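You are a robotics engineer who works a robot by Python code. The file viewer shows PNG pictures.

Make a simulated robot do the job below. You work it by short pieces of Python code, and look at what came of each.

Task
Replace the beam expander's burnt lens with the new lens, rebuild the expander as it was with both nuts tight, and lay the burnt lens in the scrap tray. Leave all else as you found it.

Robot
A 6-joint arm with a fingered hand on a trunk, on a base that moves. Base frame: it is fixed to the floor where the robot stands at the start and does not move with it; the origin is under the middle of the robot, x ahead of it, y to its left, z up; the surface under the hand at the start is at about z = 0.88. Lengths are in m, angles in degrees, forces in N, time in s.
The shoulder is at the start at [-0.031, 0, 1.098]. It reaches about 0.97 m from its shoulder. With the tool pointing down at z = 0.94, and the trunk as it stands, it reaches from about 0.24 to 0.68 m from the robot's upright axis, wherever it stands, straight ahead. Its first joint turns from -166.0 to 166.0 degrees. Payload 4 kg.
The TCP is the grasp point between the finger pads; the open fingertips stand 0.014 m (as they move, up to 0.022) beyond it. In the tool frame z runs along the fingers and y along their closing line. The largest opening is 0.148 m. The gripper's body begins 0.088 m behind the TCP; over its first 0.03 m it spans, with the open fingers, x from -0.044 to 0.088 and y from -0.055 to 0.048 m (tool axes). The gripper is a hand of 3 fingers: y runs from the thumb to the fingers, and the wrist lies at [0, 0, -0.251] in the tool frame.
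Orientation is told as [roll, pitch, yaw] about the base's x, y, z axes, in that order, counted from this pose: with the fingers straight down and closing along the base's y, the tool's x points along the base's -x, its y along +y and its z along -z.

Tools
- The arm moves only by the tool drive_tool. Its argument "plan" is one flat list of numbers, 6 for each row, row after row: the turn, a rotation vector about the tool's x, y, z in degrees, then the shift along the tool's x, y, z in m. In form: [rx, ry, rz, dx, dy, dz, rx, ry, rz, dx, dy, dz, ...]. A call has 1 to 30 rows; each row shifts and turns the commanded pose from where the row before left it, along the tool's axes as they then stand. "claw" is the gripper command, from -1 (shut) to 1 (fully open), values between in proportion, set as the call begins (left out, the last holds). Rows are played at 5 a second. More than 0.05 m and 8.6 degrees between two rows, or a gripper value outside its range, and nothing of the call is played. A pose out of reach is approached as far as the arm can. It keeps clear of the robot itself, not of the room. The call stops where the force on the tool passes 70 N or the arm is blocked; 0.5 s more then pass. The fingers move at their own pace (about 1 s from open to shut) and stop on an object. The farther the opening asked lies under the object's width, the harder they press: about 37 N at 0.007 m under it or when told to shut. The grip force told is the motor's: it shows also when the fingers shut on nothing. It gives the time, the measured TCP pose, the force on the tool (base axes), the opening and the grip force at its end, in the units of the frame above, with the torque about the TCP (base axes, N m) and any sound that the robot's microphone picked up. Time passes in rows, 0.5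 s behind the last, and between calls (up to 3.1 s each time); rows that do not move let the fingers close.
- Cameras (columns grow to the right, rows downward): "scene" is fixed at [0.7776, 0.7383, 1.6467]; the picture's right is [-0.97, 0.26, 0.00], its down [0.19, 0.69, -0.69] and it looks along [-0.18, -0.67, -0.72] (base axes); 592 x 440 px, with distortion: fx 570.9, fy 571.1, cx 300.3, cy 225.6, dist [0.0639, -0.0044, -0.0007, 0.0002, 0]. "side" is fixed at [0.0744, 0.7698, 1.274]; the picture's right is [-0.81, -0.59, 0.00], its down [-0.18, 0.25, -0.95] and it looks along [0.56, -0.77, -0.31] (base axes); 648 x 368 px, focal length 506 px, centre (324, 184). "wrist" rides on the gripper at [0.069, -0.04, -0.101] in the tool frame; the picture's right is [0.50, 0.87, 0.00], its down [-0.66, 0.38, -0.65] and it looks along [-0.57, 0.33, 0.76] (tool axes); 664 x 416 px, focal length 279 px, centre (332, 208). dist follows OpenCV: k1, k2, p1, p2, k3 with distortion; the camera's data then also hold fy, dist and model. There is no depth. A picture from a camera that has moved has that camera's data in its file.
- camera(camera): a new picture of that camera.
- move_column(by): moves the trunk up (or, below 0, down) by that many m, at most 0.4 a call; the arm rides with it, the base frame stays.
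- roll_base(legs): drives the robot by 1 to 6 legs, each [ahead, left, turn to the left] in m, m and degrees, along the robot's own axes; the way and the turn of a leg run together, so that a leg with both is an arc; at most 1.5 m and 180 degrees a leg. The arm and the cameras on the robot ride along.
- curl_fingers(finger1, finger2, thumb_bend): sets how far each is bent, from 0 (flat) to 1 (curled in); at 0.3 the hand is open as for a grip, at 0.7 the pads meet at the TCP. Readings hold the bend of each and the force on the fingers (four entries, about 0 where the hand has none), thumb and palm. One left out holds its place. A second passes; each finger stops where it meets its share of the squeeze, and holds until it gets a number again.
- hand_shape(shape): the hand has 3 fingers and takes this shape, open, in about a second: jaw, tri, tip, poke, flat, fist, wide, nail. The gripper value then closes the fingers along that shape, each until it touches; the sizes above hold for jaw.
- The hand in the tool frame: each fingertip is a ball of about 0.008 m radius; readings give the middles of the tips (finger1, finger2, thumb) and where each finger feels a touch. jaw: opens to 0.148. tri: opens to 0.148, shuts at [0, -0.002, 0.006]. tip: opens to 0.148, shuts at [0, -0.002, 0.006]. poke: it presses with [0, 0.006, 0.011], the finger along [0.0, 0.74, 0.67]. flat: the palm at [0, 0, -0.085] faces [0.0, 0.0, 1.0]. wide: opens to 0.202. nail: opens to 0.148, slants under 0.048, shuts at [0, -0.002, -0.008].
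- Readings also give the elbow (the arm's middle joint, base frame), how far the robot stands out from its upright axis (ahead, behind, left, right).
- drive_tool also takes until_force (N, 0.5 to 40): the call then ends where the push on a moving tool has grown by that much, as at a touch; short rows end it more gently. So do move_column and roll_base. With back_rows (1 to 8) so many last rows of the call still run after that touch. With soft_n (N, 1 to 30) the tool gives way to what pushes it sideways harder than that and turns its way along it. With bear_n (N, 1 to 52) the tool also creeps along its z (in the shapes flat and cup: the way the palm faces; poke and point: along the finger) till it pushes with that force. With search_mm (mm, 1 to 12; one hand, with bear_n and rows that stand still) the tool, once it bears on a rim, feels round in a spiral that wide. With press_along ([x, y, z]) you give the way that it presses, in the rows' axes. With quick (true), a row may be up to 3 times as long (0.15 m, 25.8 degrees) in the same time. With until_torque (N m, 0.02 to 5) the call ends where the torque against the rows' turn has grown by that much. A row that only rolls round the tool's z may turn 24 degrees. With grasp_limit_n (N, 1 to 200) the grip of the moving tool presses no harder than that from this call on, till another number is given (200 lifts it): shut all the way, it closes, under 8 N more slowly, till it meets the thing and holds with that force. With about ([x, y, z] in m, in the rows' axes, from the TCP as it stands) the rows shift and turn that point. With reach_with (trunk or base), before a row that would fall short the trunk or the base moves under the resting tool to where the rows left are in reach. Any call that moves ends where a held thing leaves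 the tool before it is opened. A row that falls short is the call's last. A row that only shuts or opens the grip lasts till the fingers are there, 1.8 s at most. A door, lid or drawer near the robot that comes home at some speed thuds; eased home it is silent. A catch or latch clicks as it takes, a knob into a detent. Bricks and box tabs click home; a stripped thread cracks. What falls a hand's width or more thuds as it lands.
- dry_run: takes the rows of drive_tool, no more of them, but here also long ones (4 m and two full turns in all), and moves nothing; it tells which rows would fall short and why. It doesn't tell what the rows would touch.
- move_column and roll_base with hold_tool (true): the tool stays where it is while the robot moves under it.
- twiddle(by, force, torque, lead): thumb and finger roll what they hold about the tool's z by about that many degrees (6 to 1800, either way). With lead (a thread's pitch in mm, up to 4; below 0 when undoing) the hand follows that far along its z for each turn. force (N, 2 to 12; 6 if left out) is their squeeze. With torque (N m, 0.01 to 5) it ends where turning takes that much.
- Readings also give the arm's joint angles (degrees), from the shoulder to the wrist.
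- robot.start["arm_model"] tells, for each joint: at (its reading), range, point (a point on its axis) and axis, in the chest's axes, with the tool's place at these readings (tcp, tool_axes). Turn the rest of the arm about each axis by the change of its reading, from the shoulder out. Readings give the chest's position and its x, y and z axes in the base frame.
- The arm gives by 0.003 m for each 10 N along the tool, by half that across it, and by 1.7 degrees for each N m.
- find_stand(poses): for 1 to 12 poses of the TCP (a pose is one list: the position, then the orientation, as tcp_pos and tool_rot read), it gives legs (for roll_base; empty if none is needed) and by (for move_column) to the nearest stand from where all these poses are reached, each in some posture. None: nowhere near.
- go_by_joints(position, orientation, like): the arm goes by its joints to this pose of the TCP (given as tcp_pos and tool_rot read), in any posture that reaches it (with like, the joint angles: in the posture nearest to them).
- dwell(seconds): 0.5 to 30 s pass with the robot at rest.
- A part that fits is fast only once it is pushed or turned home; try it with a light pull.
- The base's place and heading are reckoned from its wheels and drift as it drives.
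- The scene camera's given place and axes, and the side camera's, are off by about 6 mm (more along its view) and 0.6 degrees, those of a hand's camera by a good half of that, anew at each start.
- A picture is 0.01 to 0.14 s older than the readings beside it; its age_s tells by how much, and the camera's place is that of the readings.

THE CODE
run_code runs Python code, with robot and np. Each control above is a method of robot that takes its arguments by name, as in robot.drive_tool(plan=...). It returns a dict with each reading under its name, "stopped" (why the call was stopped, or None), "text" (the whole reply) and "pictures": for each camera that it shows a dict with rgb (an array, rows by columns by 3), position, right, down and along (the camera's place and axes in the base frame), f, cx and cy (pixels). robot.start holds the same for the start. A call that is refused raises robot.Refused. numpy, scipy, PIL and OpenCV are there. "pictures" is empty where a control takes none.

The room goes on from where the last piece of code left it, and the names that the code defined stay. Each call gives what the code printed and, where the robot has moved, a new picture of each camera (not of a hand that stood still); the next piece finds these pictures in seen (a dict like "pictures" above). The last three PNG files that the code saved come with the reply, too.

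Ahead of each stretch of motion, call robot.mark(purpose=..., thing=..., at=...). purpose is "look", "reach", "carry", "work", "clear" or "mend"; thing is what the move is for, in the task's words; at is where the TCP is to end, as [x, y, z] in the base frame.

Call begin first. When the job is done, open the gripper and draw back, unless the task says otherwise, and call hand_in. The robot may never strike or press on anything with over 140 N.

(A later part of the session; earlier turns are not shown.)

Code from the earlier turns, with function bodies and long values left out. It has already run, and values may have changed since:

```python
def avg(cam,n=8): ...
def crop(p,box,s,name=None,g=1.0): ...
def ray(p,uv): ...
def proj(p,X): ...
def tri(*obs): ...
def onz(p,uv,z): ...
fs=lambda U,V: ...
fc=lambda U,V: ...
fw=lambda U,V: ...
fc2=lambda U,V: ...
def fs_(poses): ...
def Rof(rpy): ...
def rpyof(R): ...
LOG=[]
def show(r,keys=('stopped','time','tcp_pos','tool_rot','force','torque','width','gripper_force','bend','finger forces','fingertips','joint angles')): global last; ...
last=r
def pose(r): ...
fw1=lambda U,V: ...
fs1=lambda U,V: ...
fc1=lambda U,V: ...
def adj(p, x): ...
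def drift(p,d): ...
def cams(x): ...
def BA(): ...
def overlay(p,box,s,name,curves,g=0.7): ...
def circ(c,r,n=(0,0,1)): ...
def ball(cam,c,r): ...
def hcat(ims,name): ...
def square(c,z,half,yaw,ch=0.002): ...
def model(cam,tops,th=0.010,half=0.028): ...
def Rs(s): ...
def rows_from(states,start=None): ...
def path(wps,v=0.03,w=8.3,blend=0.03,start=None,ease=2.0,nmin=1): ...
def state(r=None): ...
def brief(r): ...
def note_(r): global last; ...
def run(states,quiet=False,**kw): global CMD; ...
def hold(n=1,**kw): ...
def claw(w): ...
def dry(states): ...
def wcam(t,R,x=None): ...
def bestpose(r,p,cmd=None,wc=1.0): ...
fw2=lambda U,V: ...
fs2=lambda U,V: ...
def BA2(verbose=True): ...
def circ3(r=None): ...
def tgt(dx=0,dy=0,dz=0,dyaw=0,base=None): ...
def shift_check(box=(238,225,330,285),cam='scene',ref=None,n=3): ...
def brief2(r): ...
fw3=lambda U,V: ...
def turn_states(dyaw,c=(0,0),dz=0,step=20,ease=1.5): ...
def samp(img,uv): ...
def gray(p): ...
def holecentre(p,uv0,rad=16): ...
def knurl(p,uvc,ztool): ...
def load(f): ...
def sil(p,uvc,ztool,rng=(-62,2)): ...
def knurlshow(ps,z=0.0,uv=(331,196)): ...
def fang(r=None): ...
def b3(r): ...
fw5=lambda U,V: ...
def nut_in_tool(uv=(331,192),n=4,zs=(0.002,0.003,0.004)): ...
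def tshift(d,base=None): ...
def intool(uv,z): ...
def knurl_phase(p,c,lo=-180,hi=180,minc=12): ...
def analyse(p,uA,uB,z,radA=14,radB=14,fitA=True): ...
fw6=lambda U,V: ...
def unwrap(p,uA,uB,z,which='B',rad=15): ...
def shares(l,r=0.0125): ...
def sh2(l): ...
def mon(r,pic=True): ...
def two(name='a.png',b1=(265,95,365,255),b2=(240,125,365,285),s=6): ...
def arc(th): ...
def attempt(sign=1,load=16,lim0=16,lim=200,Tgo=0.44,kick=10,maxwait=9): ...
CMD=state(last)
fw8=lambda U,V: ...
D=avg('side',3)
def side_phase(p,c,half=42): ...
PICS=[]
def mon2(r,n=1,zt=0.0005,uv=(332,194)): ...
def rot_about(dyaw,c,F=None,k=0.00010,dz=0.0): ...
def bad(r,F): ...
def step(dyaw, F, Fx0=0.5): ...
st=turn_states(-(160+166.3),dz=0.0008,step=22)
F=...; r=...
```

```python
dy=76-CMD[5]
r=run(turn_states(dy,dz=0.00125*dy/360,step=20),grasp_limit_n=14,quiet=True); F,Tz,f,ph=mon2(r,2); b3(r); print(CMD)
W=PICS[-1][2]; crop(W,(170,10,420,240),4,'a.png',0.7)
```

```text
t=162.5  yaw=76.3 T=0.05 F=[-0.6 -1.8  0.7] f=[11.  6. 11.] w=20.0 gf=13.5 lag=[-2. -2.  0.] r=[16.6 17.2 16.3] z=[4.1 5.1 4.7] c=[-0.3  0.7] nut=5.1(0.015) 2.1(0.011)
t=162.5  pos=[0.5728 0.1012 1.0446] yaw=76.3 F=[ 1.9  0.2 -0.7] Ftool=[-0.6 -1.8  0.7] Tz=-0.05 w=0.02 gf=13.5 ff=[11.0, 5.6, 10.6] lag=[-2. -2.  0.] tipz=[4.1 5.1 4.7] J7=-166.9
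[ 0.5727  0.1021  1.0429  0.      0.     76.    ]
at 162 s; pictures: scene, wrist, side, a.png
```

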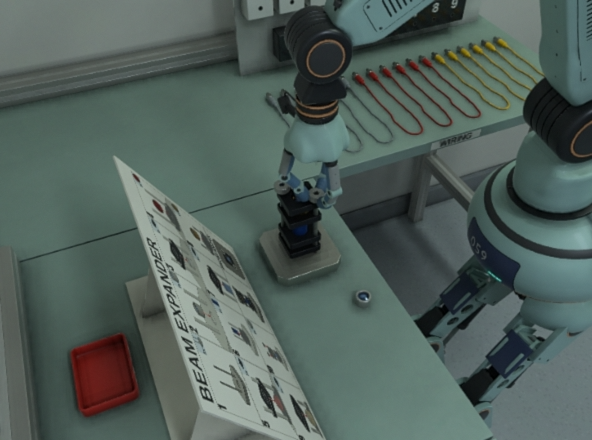

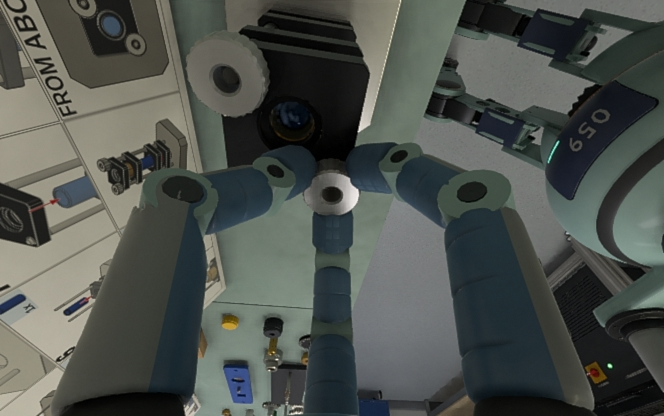

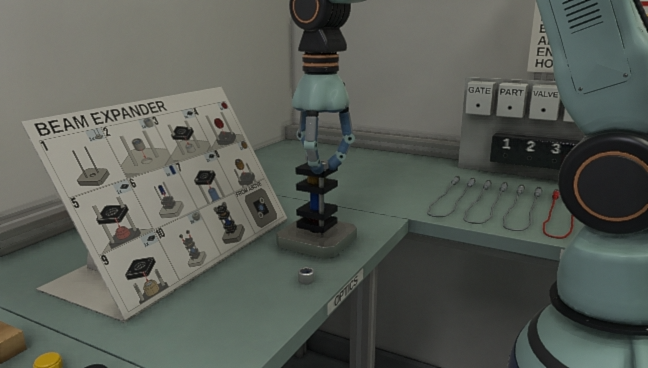

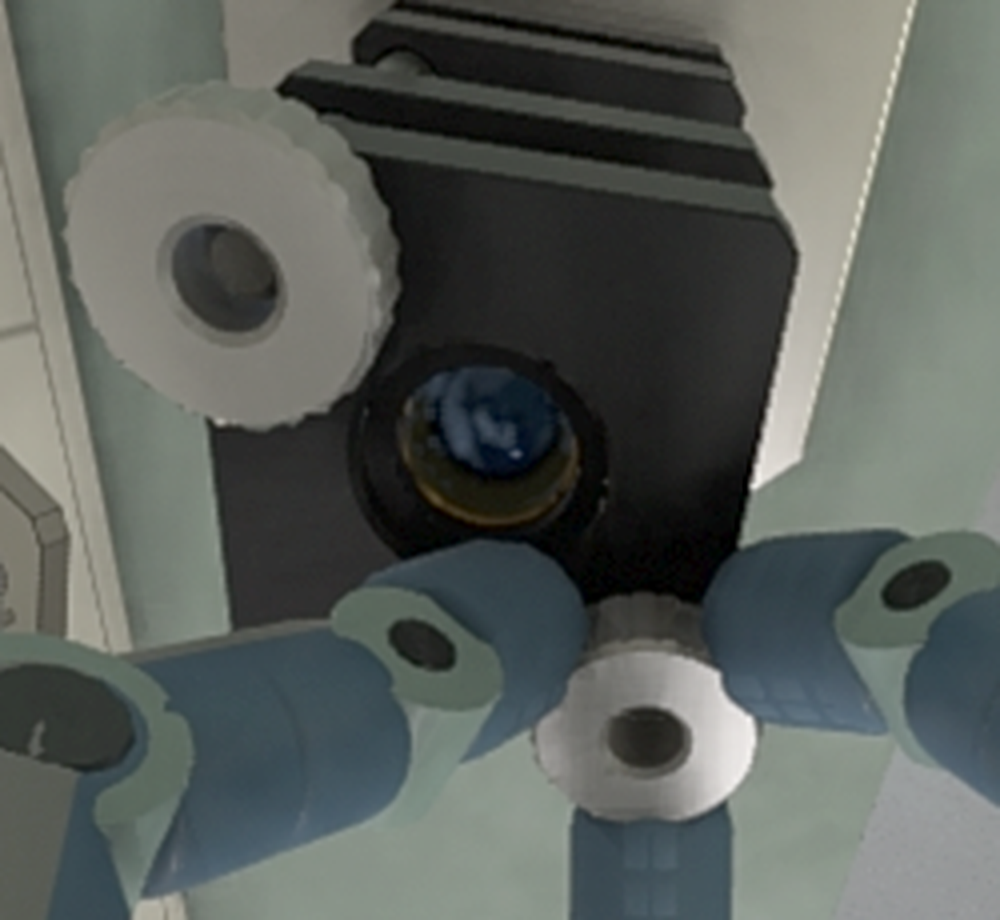

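```python
def relz(W,uA,uB=(331,195),radA=20):
    a,axa=holecentre(W,uA,radA); b,axb=holecentre(W,uB,17)
    out=[]
    for zB in (-0.001,0,0.001):
        pb=intool(b,zB); zs=np.linspace(-0.01,0.02,601); d=[abs(np.linalg.norm((intool(a,z)-pb)[:2])-0.059) for z in zs]; zA=zs[np.argmin(d)]
        out.append((round(zB*1000,1),round((zA-zB)*1000,2),(pb[:2]*1000).round(1).tolist()))
    print(a.round(1),b.round(1),np.round(axa,1),np.round(axb,1),out)
P0=[p for p in PICS if abs(p[0]-147.6)<0.05][0][2]
relz(P0,(222,74),radA=22); relz(W,(226,77),radA=22)
```

```text
[221.8  78.8] [331.  194.3] [27.  37.6] [19.  23.8] [(-1.0, np.float64(21.0), [1.1, -0.8]), (0, np.float64(20.0), [0.4, -0.5]), (1.0, np.float64(16.65), [-0.3, -0.1])]
[226.   80.1] [332.5 195.9] [27.7 36.8] [20.5 22.8] [(-1.0, np.float64(21.0), [0.7, 0.1]), (0, np.float64(20.0), [0.0, 0.5]), (1.0, np.float64(-11.0), [-0.7, 0.9])]
at 162 s; pictures: none, as the robot has not moved
```

```python
PITCH=0.00125
def stroke(extra=0.001,back=0.0,lim=10,y0=-250.,y1=76.,pic=2):
    r=run(turn_states(y0-CMD[5],dz=-back,step=23),claw=claw(0.034),quiet=True)
    F,Tz,f,ph=mon2(r,pic,0.0005)
    if r['stopped'] or np.abs(F).max()>3: return r,F
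    dy=y1-CMD[5]
    r=run([CMD.copy()]*2+turn_states(dy,dz=PITCH*dy/360+extra,step=23),claw=claw(0.015),grasp_limit_n=lim,quiet=True)
    F,Tz,f,ph=mon2(r,pic,0.0005); print('   z cmd',round(CMD[2],4)); return r,F
r,F=stroke()
W=PICS[-1][2]; crop(W,(170,10,420,240),4,'a.png',0.7)
```

```text
t=166.2  yaw=110.0 T=0.02 F=[-0.5 -0.1  0.1] f=[0. 0. 0.] w=33.0 gf=0.1 lag=[ 1.  2. -1.] r=[26.  24.1 25.1] z=[6.1 5.9 5.9] c=[-0.5 -0.4] nut=2.3(0.017) 2.5(0.019)
t=170.6  yaw=76.1 T=0.03 F=[-0.3  0.8  2.7] f=[8. 8. 8.] w=21.3 gf=9.8 lag=[2. 4. 1.] r=[16.8 17.3 17. ] z=[5.5 4.5 5.4] c=[-0.1  0.4] nut=14.1(0.008) 10.9(0.022)
   z cmd 1.0451
at 171 s; pictures: scene, wrist, side, a.png
```

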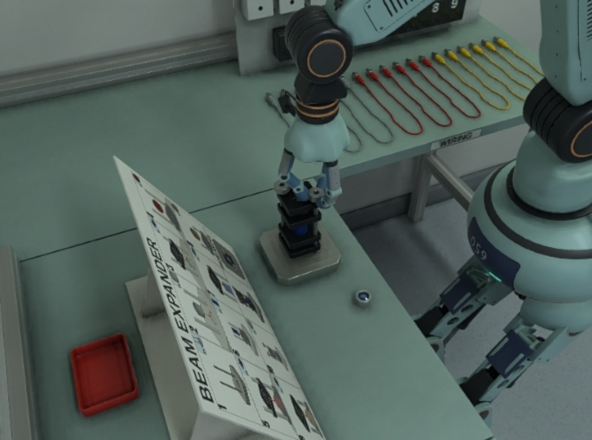

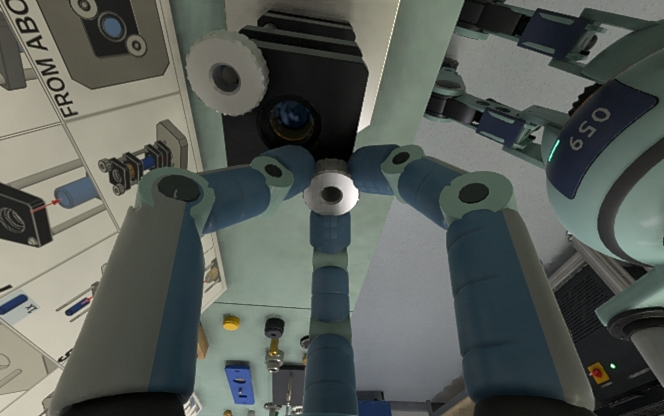

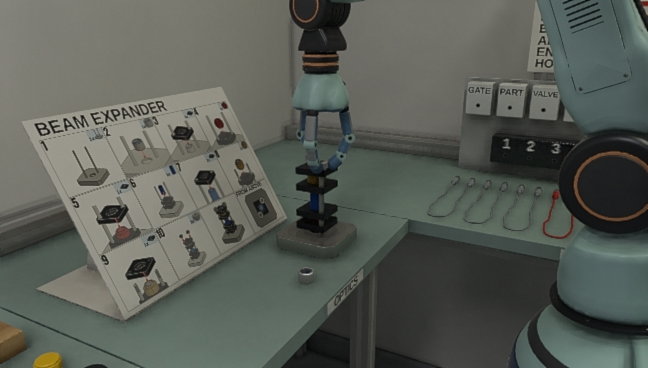

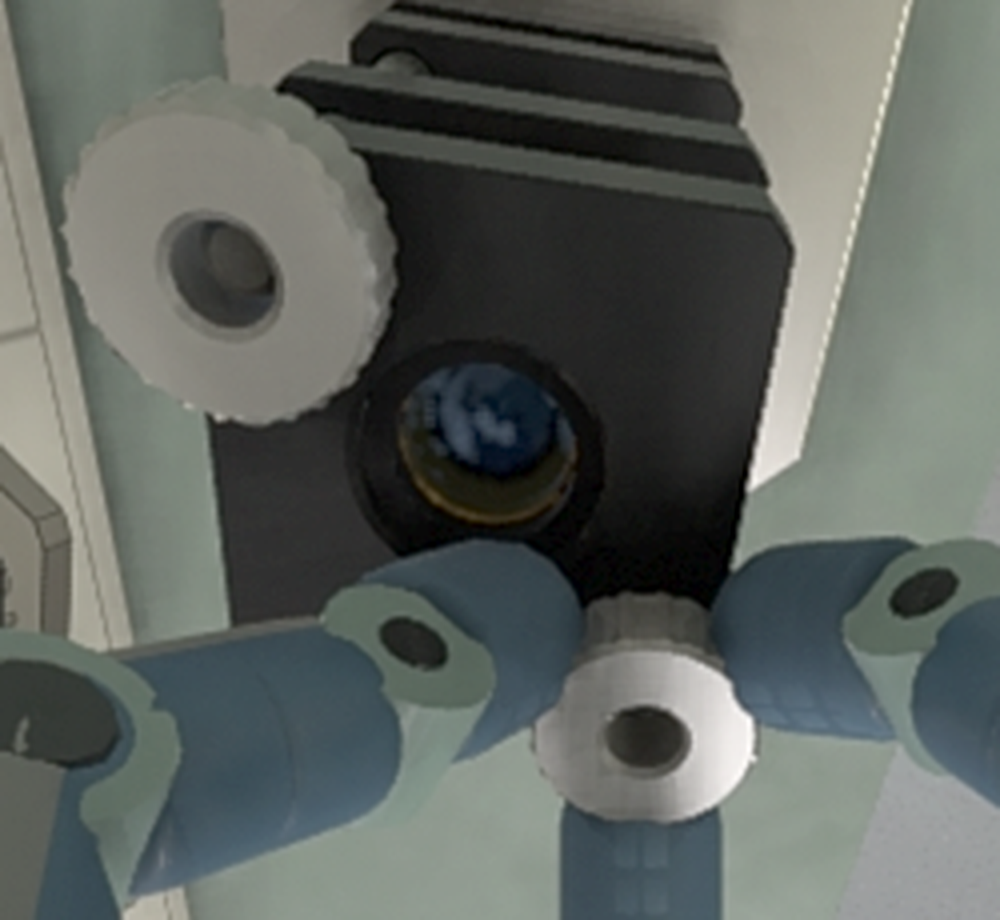

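```python
for k in range(3):
    r,F=stroke(extra=0.001,back=0.001)
    if r['stopped'] or F[2]<1.5 or F[2]>5.5 or np.hypot(*F[:2])>3: break
W=PICS[-1][2]; crop(W,(170,10,420,240),4,'a.png',0.7)
S=two('b.png',(285,130,345,200),(280,165,340,235),12)
```

```text
t=174.2  yaw=110.2 T=-0.03 F=[ 0.6 -1.2 -2.2] f=[2. 0. 0.] w=35.7 gf=0.1 lag=[-1.  2. -1.] r=[24.8 25.3 25.3] z=[4.7 5.8 5.3] c=[-0.2  0.7] nut=12.1(0.016) 14.3(0.007)
t=179.0  yaw=76.3 T=0.04 F=[-3.3 -4.8  1.9] f=[10. 11.  4.] w=20.4 gf=10.0 lag=[-8. 10. -1.] r=[19.2 17.  15. ] z=[6.  4.8 5.2] c=[1.7 2.2] nut=9.8(0.011) 9.9(0.003)
   z cmd 1.0462
at 179 s; pictures: scene, wrist, side, a.png, b.png
```

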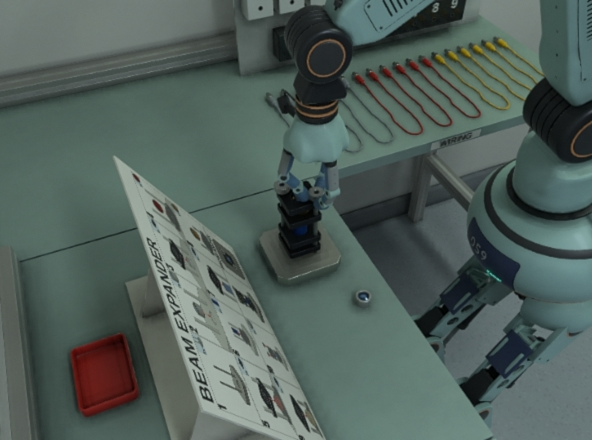

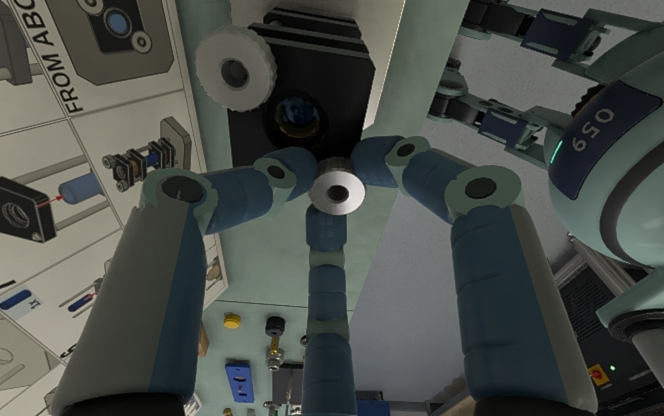

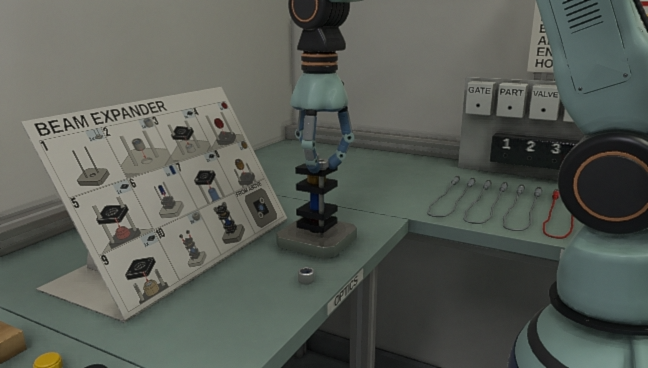

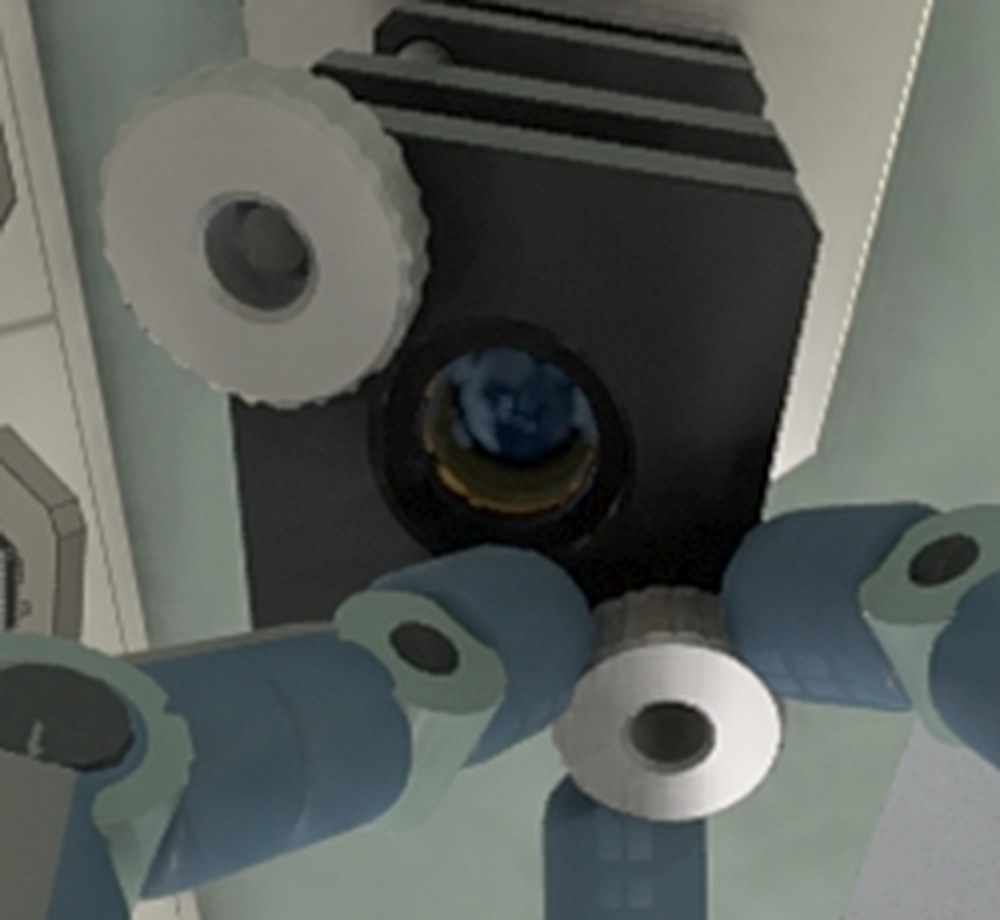

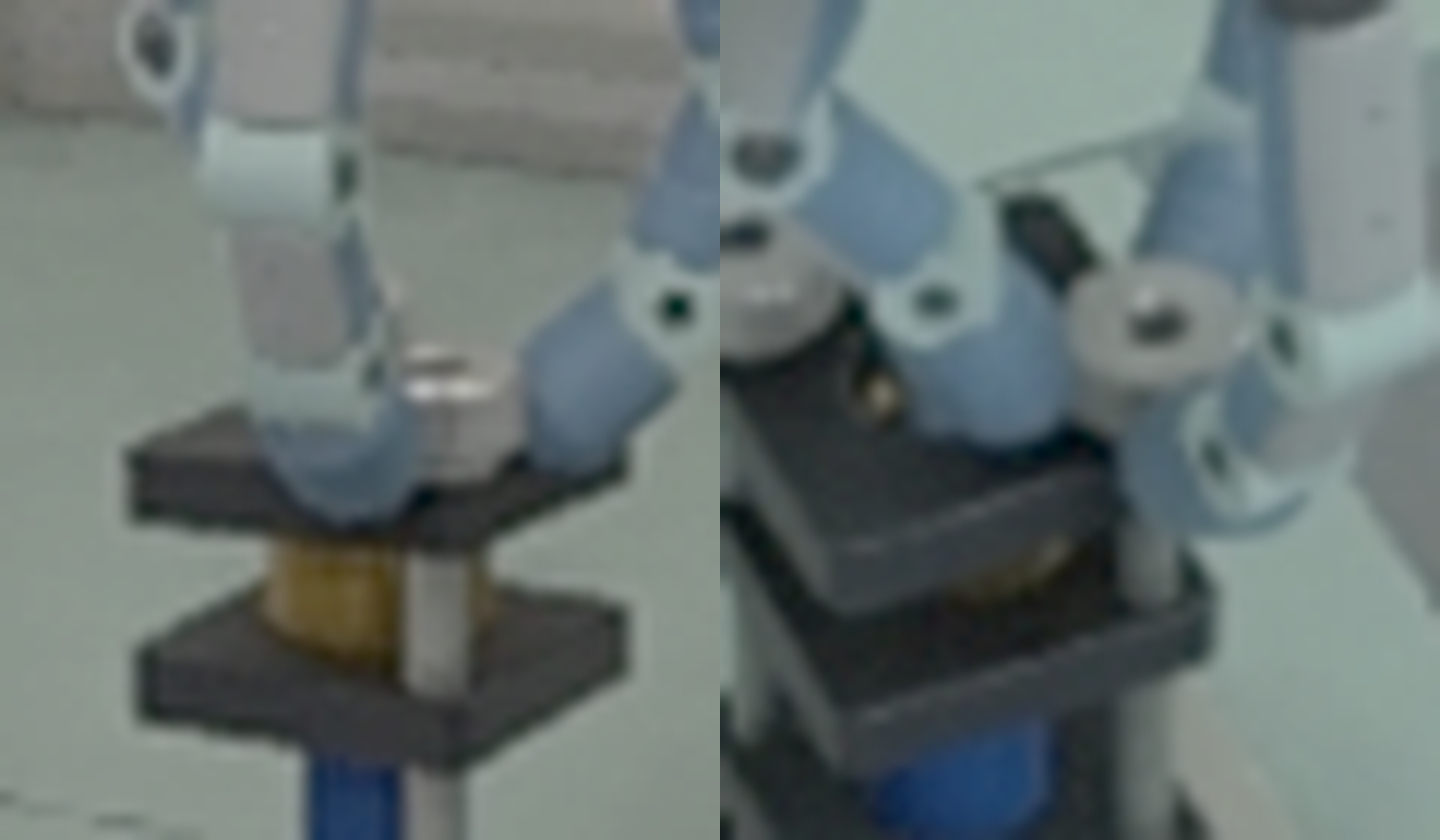

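```python
for r_ in LOG[-12:]:
    print(r_['time'],r_['tcp_pos'],r_['tool_rot'],r_['cmd'][:3].round(4),r_['joint angles'],r_['chest position'],r_.get('touch'))
print(last['text'])
for t_,y_,W_ in PICS[-6:]:
    print(t_,y_,(W_['position']).round(4))
```

```text
149.5 [0.5729, 0.1017, 1.042] [0.0, 0.1, 76.2] [0.5727 0.1021 1.0416] [8.2, 6.0, 0.0, 108.5, 1.4, 56.8, -166.5] [0.101, 0.0878, 1.1034] [None, None, [-0.0044, -0.0271, 0.0145]]
153.3 [0.5718, 0.1001, 1.0439] [0.0, -0.3, 109.4] [0.5727 0.1021 1.0424] [8.5, 5.9, 0.0, 108.4, 1.8, 57.1, 159.8] [0.101, 0.0878, 1.1033] None
154.3 [0.5736, 0.1012, 1.0414] [0.1, -0.3, 109.7] [0.5727 0.1021 1.0418] [8.4, 6.0, 0.0, 108.4, 1.8, 57.0, 159.6] [0.1013, 0.0877, 1.1034] [[0.0106, 0.0071, 0.0063], [-0.0118, 0.0068, 0.0052], [-0.0005, -0.0121, 0.0058]]
155.7 [0.5735, 0.1013, 1.0412] [0.0, 0.0, 125.5] [0.5727 0.1021 1.0419] [8.3, 5.9, 0.0, 108.6, 1.5, 56.8, 144.2] [0.1014, 0.0874, 1.1034] [[0.0089, 0.008, 0.0049], [-0.0132, 0.0048, 0.0046], [0.001, -0.0138, 0.0049]]
156.8 [0.5733, 0.1015, 1.0411] [0.1, 0.0, 149.3] [0.5727 0.1021 1.0419] [8.3, 5.9, 0.0, 108.6, 1.5, 56.7, 120.3] [0.1011, 0.0878, 1.1034] [[0.0097, 0.0065, 0.0042], [-0.0122, 0.0044, 0.005], [0.0001, -0.0136, 0.0053]]
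158.3 [0.5716, 0.1006, 1.0424] [-0.1, -0.1, -165.2] [0.5727 0.1021 1.0421] [8.3, 5.8, 0.0, 108.7, 1.6, 56.9, 74.8] [0.1009, 0.0877, 1.1033] [[0.0146, 0.0036, 0.0047], [-0.0085, 0.0084, 0.0034], [0.0002, -0.0132, 0.0053]]
160.0 [0.5719, 0.1011, 1.0423] [-0.1, 0.1, -95.3] [0.5727 0.1021 1.0423] [8.4, 5.9, 0.0, 108.6, 1.8, 56.9, 4.6] [0.101, 0.0879, 1.1034] [[0.0109, 0.0071, 0.0048], [-0.0116, 0.0048, 0.0055], [0.0, -0.0124, 0.0047]]
162.5 [0.5728, 0.1012, 1.0446] [0.4, -0.1, 76.3] [0.5727 0.1021 1.0429] [8.4, 6.0, 0.0, 108.2, 1.8, 57.4, -166.9] [0.1011, 0.0878, 1.1034] [[0.0106, 0.0058, 0.0052], [-0.0116, 0.0074, 0.0047], [-0.0007, -0.0135, 0.0052]]
166.2 [0.5723, 0.1012, 1.0445] [0.2, -0.2, 110.0] [0.5727 0.1021 1.0429] [8.4, 5.8, 0.0, 108.5, 1.7, 57.0, 159.3] [0.1011, 0.0879, 1.1034] None
170.6 [0.5733, 0.1007, 1.0435] [0.3, 0.1, 76.1] [0.5727 0.1021 1.0451] [8.3, 5.9, 0.0, 108.2, 1.5, 57.5, -166.5] [0.1012, 0.0878, 1.1034] [[0.0103, 0.007, 0.0051], [-0.0121, 0.0066, 0.0051], [-0.0004, -0.0133, 0.0045]]
174.2 [0.5732, 0.1023, 1.0434] [-0.2, -0.2, 110.2] [0.5727 0.1021 1.0441] [8.3, 5.8, 0.0, 108.6, 1.7, 56.8, 159.3] [0.101, 0.0877, 1.1034] [[0.0205, 0.0131, 0.0148], None, None]
179.0 [0.5752, 0.1022, 1.046] [0.0, -0.2, 76.3] [0.5727 0.1021 1.0462] [8.2, 5.9, 0.0, 108.1, 1.8, 57.3, -166.7] [0.1025, 0.089, 1.102] [[0.0139, 0.0065, 0.0063], [-0.0101, 0.0047, 0.0059], [0.001, -0.0109, 0.0051]]
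time: 179.0
tcp_pos: [0.5752, 0.1022, 1.046]
tool_rot: [0.0, -0.2, 76.3]
force: [5.5, 2.1, -1.9]
torque: [-0.01, -0.02, -0.04]
width: 0.0204
gripper_force: 10.0
shape: tip
bend: [0.64, 0.66, 0.65]
finger forces: [10.4, 10.7, 0.0, 0.0, 4.0, 0.0]
fingertips: [[0.0178, 0.0072, 0.006], [-0.0159, 0.0059, 0.0048], [-0.0002, -0.015, 0.0052]]
touch: [[0.0139, 0.0065, 0.0063], [-0.0101, 0.0047, 0.0059], [0.001, -0.0109, 0.0051]]
joint angles: [8.2, 5.9, 0.0, 108.1, 1.8, 57.3, -166.7]
elbow: [0.2616, 0.1026, 1.4503]
joints allow a turn about the tool's z of: [340.0, 0.0]
trunk travel left (down, up): [-0.25, 0.067]
robot x, y, heading: [0.1626, 0.097, 8.6]
stands out: [0.469, 0.292, 0.343, 0.26]
chest position: [0.1025, 0.089, 1.102]
chest axes: [[0.9768, 0.1483, -0.1547], [-0.1501, 0.9887, -0.0002], [0.1529, 0.0234, 0.988]]
160.0 -95.3 [0.5417 0.1727 1.1445]
162.5 76.3 [0.5966 0.0248 1.1442]
166.2 110.0 [0.6333 0.0505 1.1435]
170.6 76.1 [0.595  0.0244 1.1445]
174.2 110.2 [0.6343 0.0513 1.1442]
179.0 76.3 [0.5982 0.0267 1.1464]
at 179 s; pictures: none, as the robot has not moved
```

```python
r=hold(1,claw=claw(0.034),quiet=True); mon2(r,2); b3(r)
D2=avg('side',6)
hcat([crop(D,(290,150,345,215),12,None,0.55),crop(D2,(290,150,345,215),12,None,0.55)],'b.png')
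W=PICS[-1][2]; crop(W,(170,10,420,240),4,'a.png',0.7)
```

```text
t=180.9  yaw=76.6 T=-0.03 F=[ 0.2 -0.3 -0.3] f=[0. 0. 0.] w=34.9 gf=0.0 lag=[ 1. -0. -2.] r=[25.7 25.2 25.8] z=[5.8 6.7 5.6] c=[1.8 2.7] nut=6.5(0.007) 7.0(0.013)
t=180.9  pos=[0.576  0.1031 1.0447] yaw=76.6 F=[ 0.2 -0.2  0.3] Ftool=[ 0.2 -0.3 -0.3] Tz=0.03 w=0.0349 gf=0.0 ff=[0.0, 0.0, 0.0] lag=[ 1. -0. -2.] tipz=[5.8 6.7 5.6] J7=-166.9
at 181 s; pictures: scene, wrist, side, b.png, a.png
```

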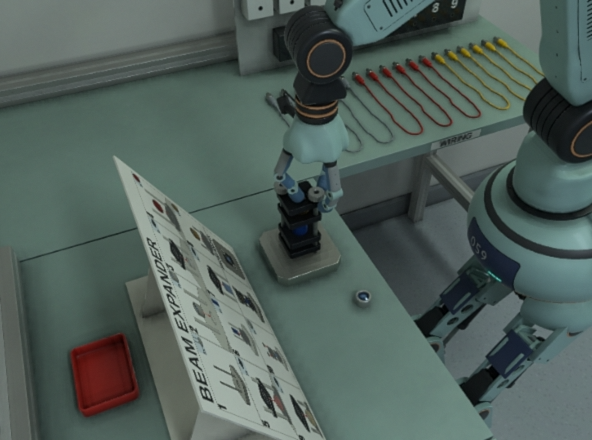

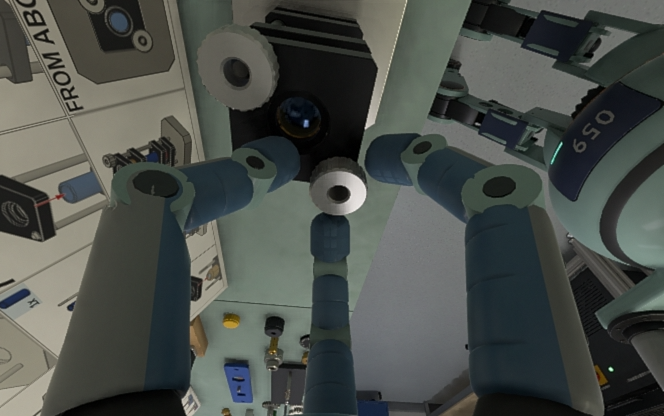

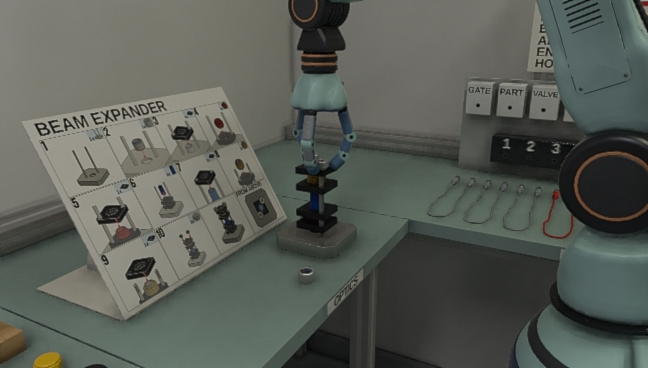

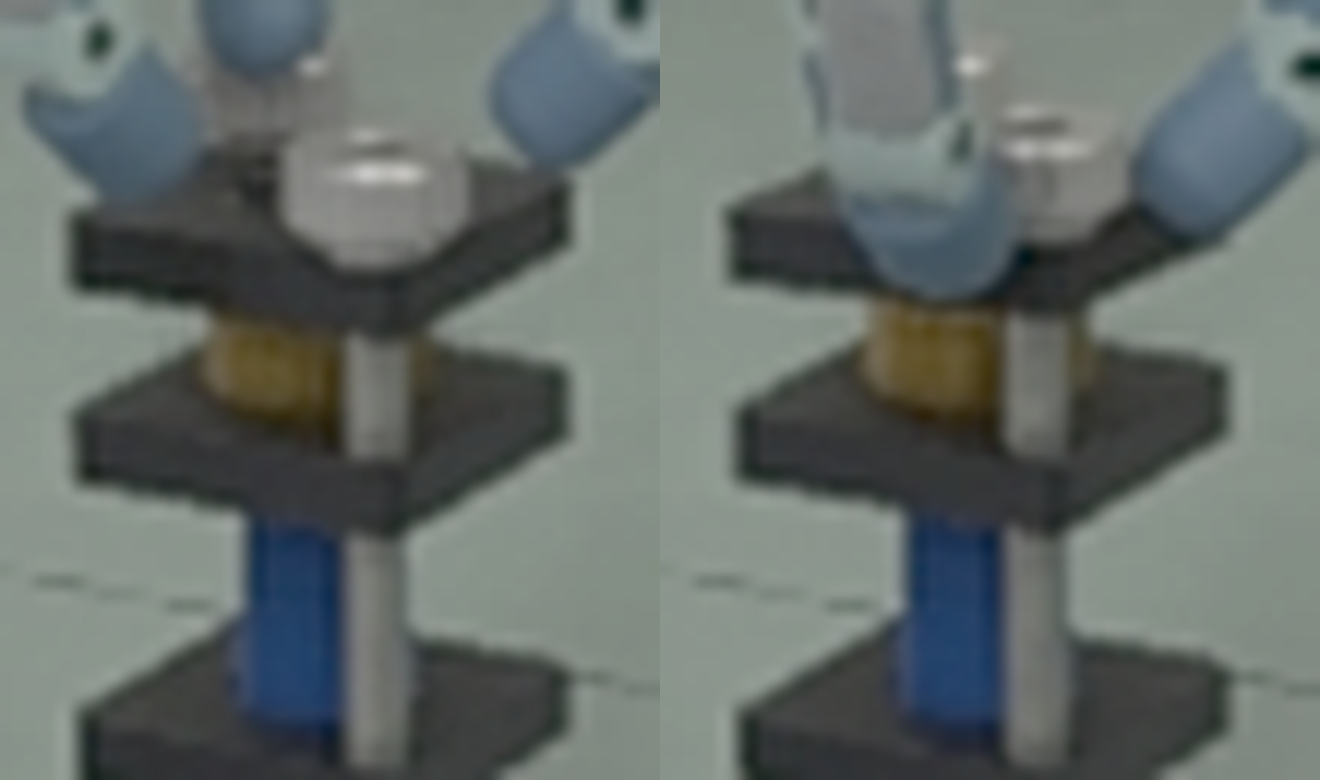

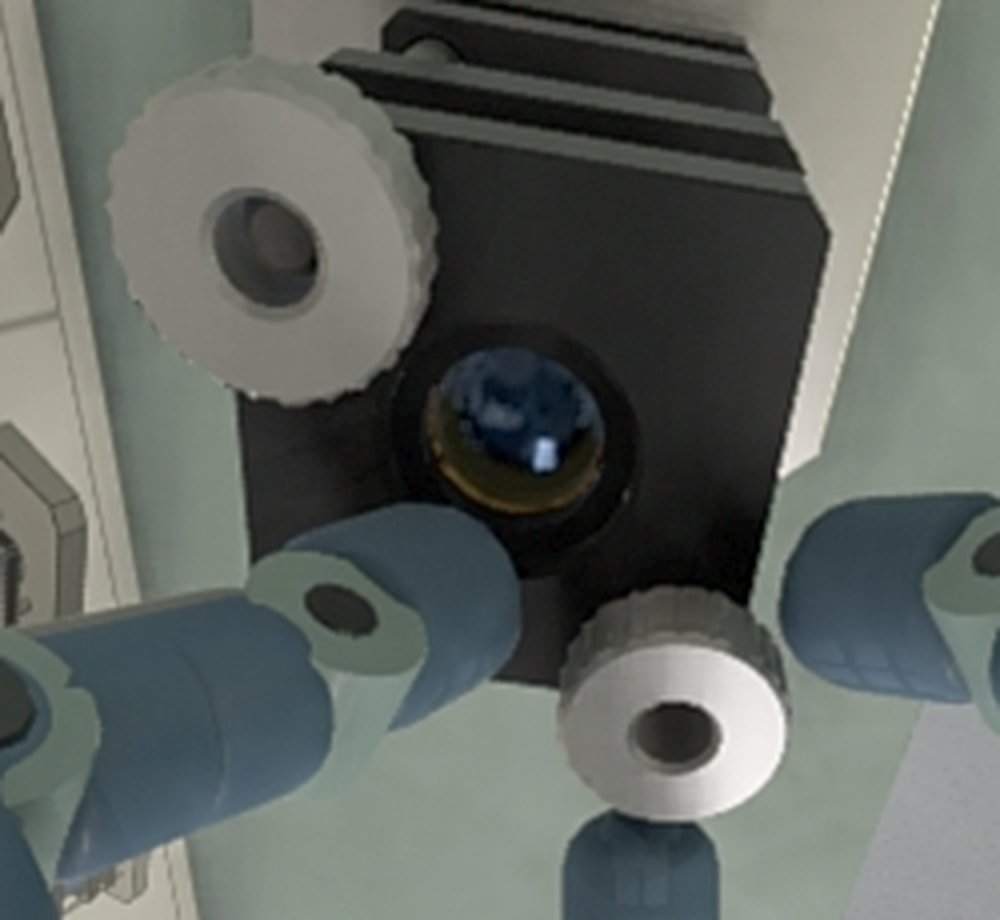

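```python
t,R=bestpose(last,W); CMD[:3]=t; print(t, t+R@np.array([0.0018,0.0027,0.0005]))
s1=tshift([0.0018,0.0027,-0.001]); s1[5]-=8
c0=CMD.copy(); CMD=s1.copy(); st=[s1]+turn_states(-246-s1[5],step=23,dz=0.0002); CMD=c0
r=run(st,claw=claw(0.038),quiet=True); F,Tz,f,ph=mon2(r,2,0.002); b3(r); print(CMD, bestpose(last,PICS[-1][2])[0], last['chest position'])
```

```text
[0.5759 0.1032 1.0452] [0.5728 0.102  1.0447]
t=184.5  yaw=113.9 T=-0.01 F=[ 0.1 -0.2  0.4] f=[0. 0. 0.] w=38.7 gf=0.0 lag=[-1.  2. -1.] r=[26.8 27.9 26.9] z=[5.8 5.9 5.1] c=[-1.  -2.6] nut=4.9(0.015) 7.9(0.008)
t=184.5  pos=[0.5695 0.0998 1.0468] yaw=-246.1 F=[ 0.2  0.  -0.4] Ftool=[ 0.1 -0.2  0.4] Tz=0.01 w=0.0387 gf=0.0 ff=[0.1, 0.0, 0.0] lag=[-1.  2. -1.] tipz=[5.8 5.9 5.1] J7=155.6
[   0.5728    0.1021    1.0464    0.        0.     -246.    ] [0.5708 0.0998 1.0462] [0.1027, 0.0905, 1.1021]
at 184 s; pictures: scene, wrist, side
```

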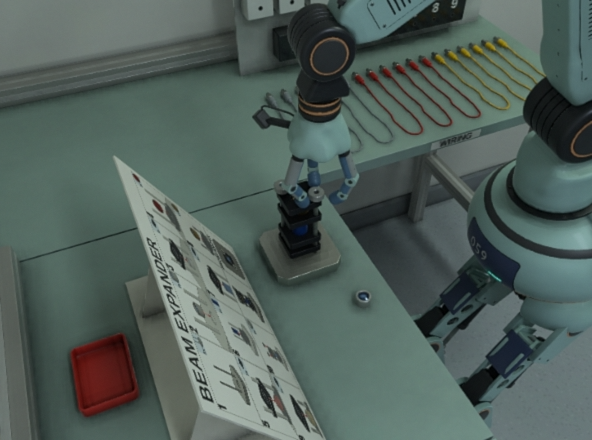

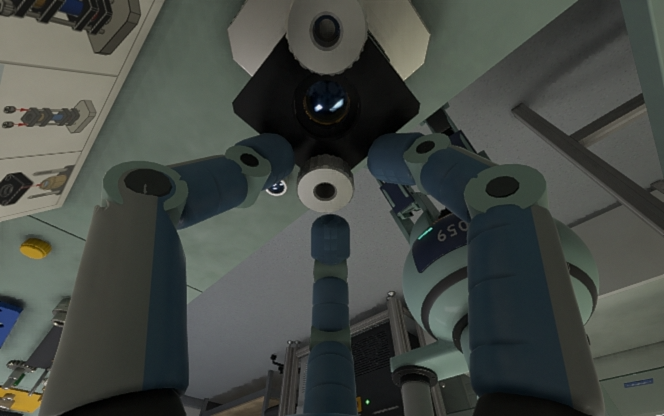

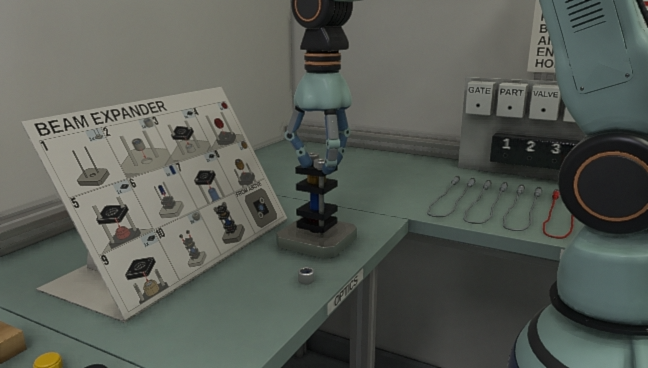

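```python
CMD[:3]=[0.5696,0.1010,1.0474]
def turn_on(pre=None,extra=0.001,lim=10,y1=68.,pic=2,zt=0.002):
    global CMD
    c0=CMD.copy(); s=c0 if pre is None else pre; CMD=s.copy(); dy=y1-s[5]
    st=[s.copy()]*2+turn_states(dy,dz=PITCH*dy/360+extra,step=23); CMD=c0
    r=run(st,claw=claw(0.015),grasp_limit_n=lim,quiet=True)
    F,Tz,f,ph=mon2(r,pic,zt,(332,191)); print('   z cmd',round(CMD[2],4),r['tcp_pos']); return r,F
def wind_back(back=0.001,y0=-246.,pic=2,zt=0.002):
    r=run(turn_states(y0-CMD[5],dz=-back,step=23),claw=claw(0.036),quiet=True)
    F,Tz,f,ph=mon2(r,pic,zt,(332,191)); return r,F
r=run([np.r_[0.5724,0.1024,1.0470,CMD[3:]]],quiet=True)
r,F=turn_on()
W=PICS[-1][2]; crop(W,(170,10,420,240),4,'a.png',0.7)
```

```text
t=189.2  yaw=68.4 T=0.04 F=[2.7 0.2 3.7] f=[10.  7.  8.] w=22.3 gf=10.1 lag=[ 0. -2.  2.] r=[18.9 18.5 18. ] z=[6.3 4.8 4.8] c=[-0.6  0.2] nut=2.1(0.030) 3.3(0.018)
   z cmd 1.0491 [0.5722, 0.1002, 1.0469]
at 189 s; pictures: scene, wrist, side, a.png
```

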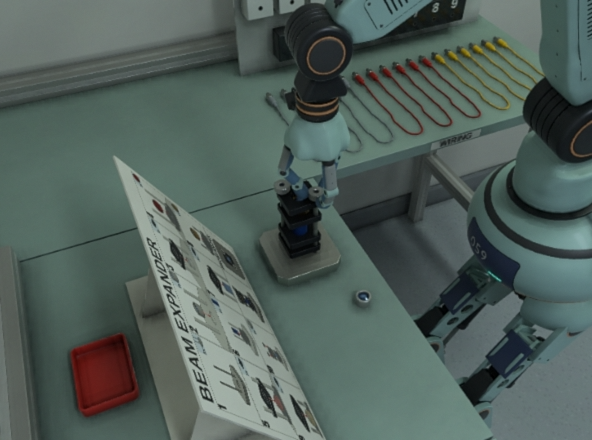

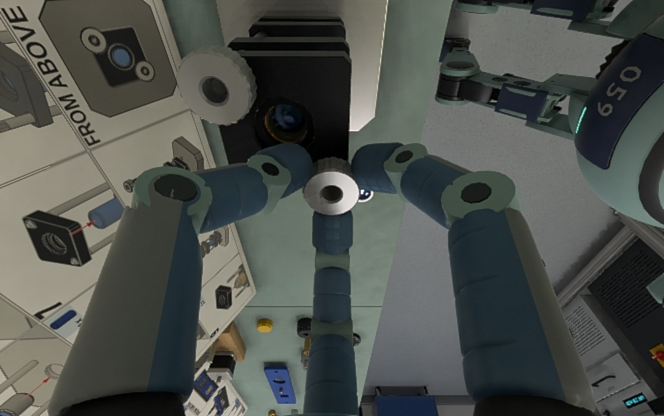

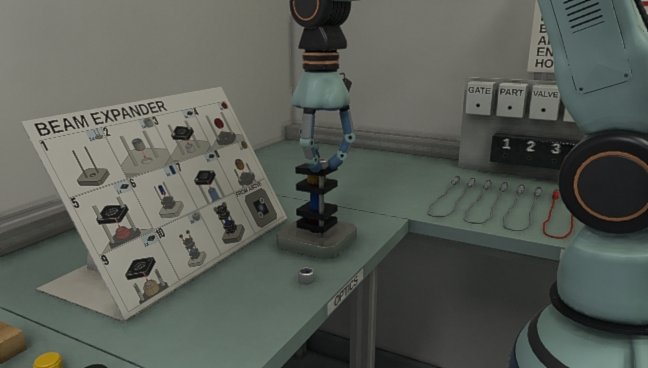

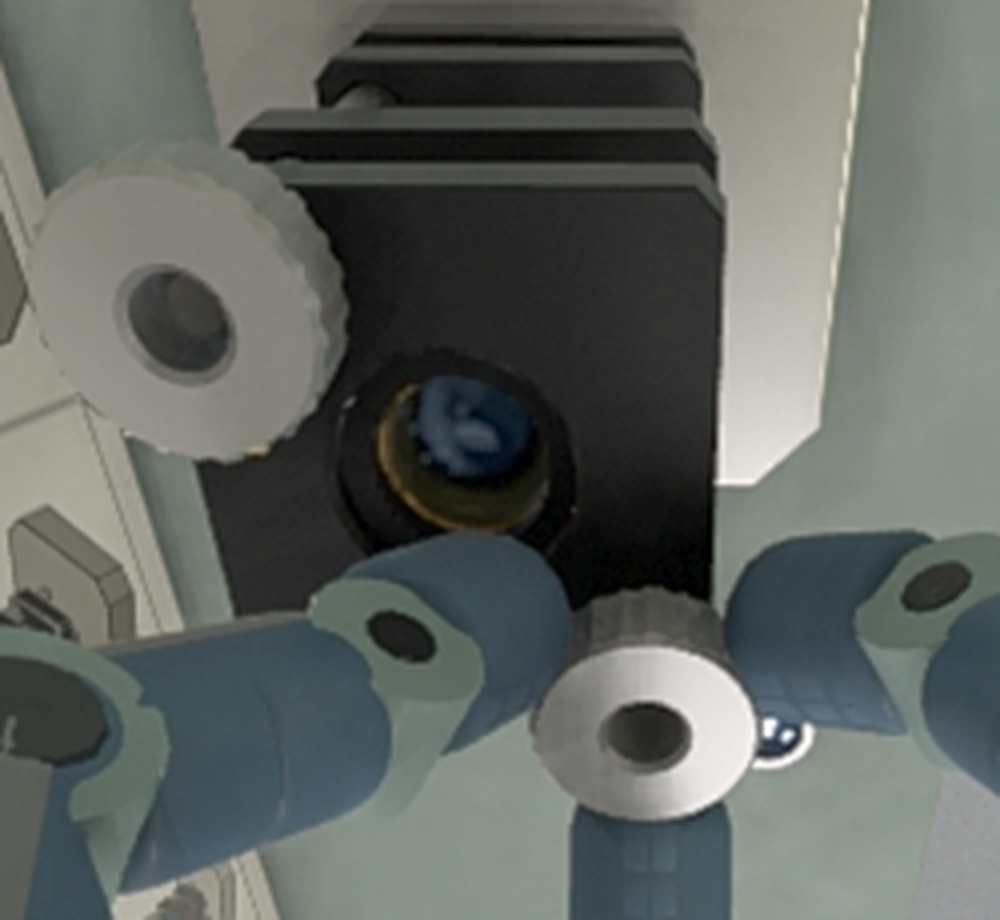

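```python
for k in range(2):
    r,F=wind_back(0.0012)
    if r['stopped'] or np.abs(F).max()>1.8: break
    r,F=turn_on()
    if r['stopped'] or F[2]<1.5 or F[2]>5.5 or np.hypot(*F[:2])>4: break
W=PICS[-1][2]; crop(W,(170,10,420,240),4,'a.png',0.7)
D2=avg('side',4); hcat([crop(D,(290,140,345,205),12,None,0.55),crop(D2,(290,140,345,205),12,None,0.55)],'b.png')
```

```text
t=192.9  yaw=113.8 T=-0.01 F=[0.  0.7 0.4] f=[0. 0. 0.] w=35.0 gf=0.0 lag=[-1. -1.  0.] r=[26.6 25.9 26.9] z=[5.6 6.7 6. ] c=[-0.7  0.2] nut=7.3(0.010) 6.2(0.011)
t=197.0  yaw=68.2 T=-0.01 F=[-0.2 -0.1  0.1] f=[8. 8. 8.] w=21.3 gf=7.0 lag=[2. 1. 0.] r=[18.9 18.6 18. ] z=[5.5 6.  5.8] c=[-0.7  1.3] nut=2.8(0.026) 4.5(0.020)
   z cmd 1.05 [0.5721, 0.1012, 1.0479]
at 197 s; pictures: scene, wrist, side, a.png, b.png
```

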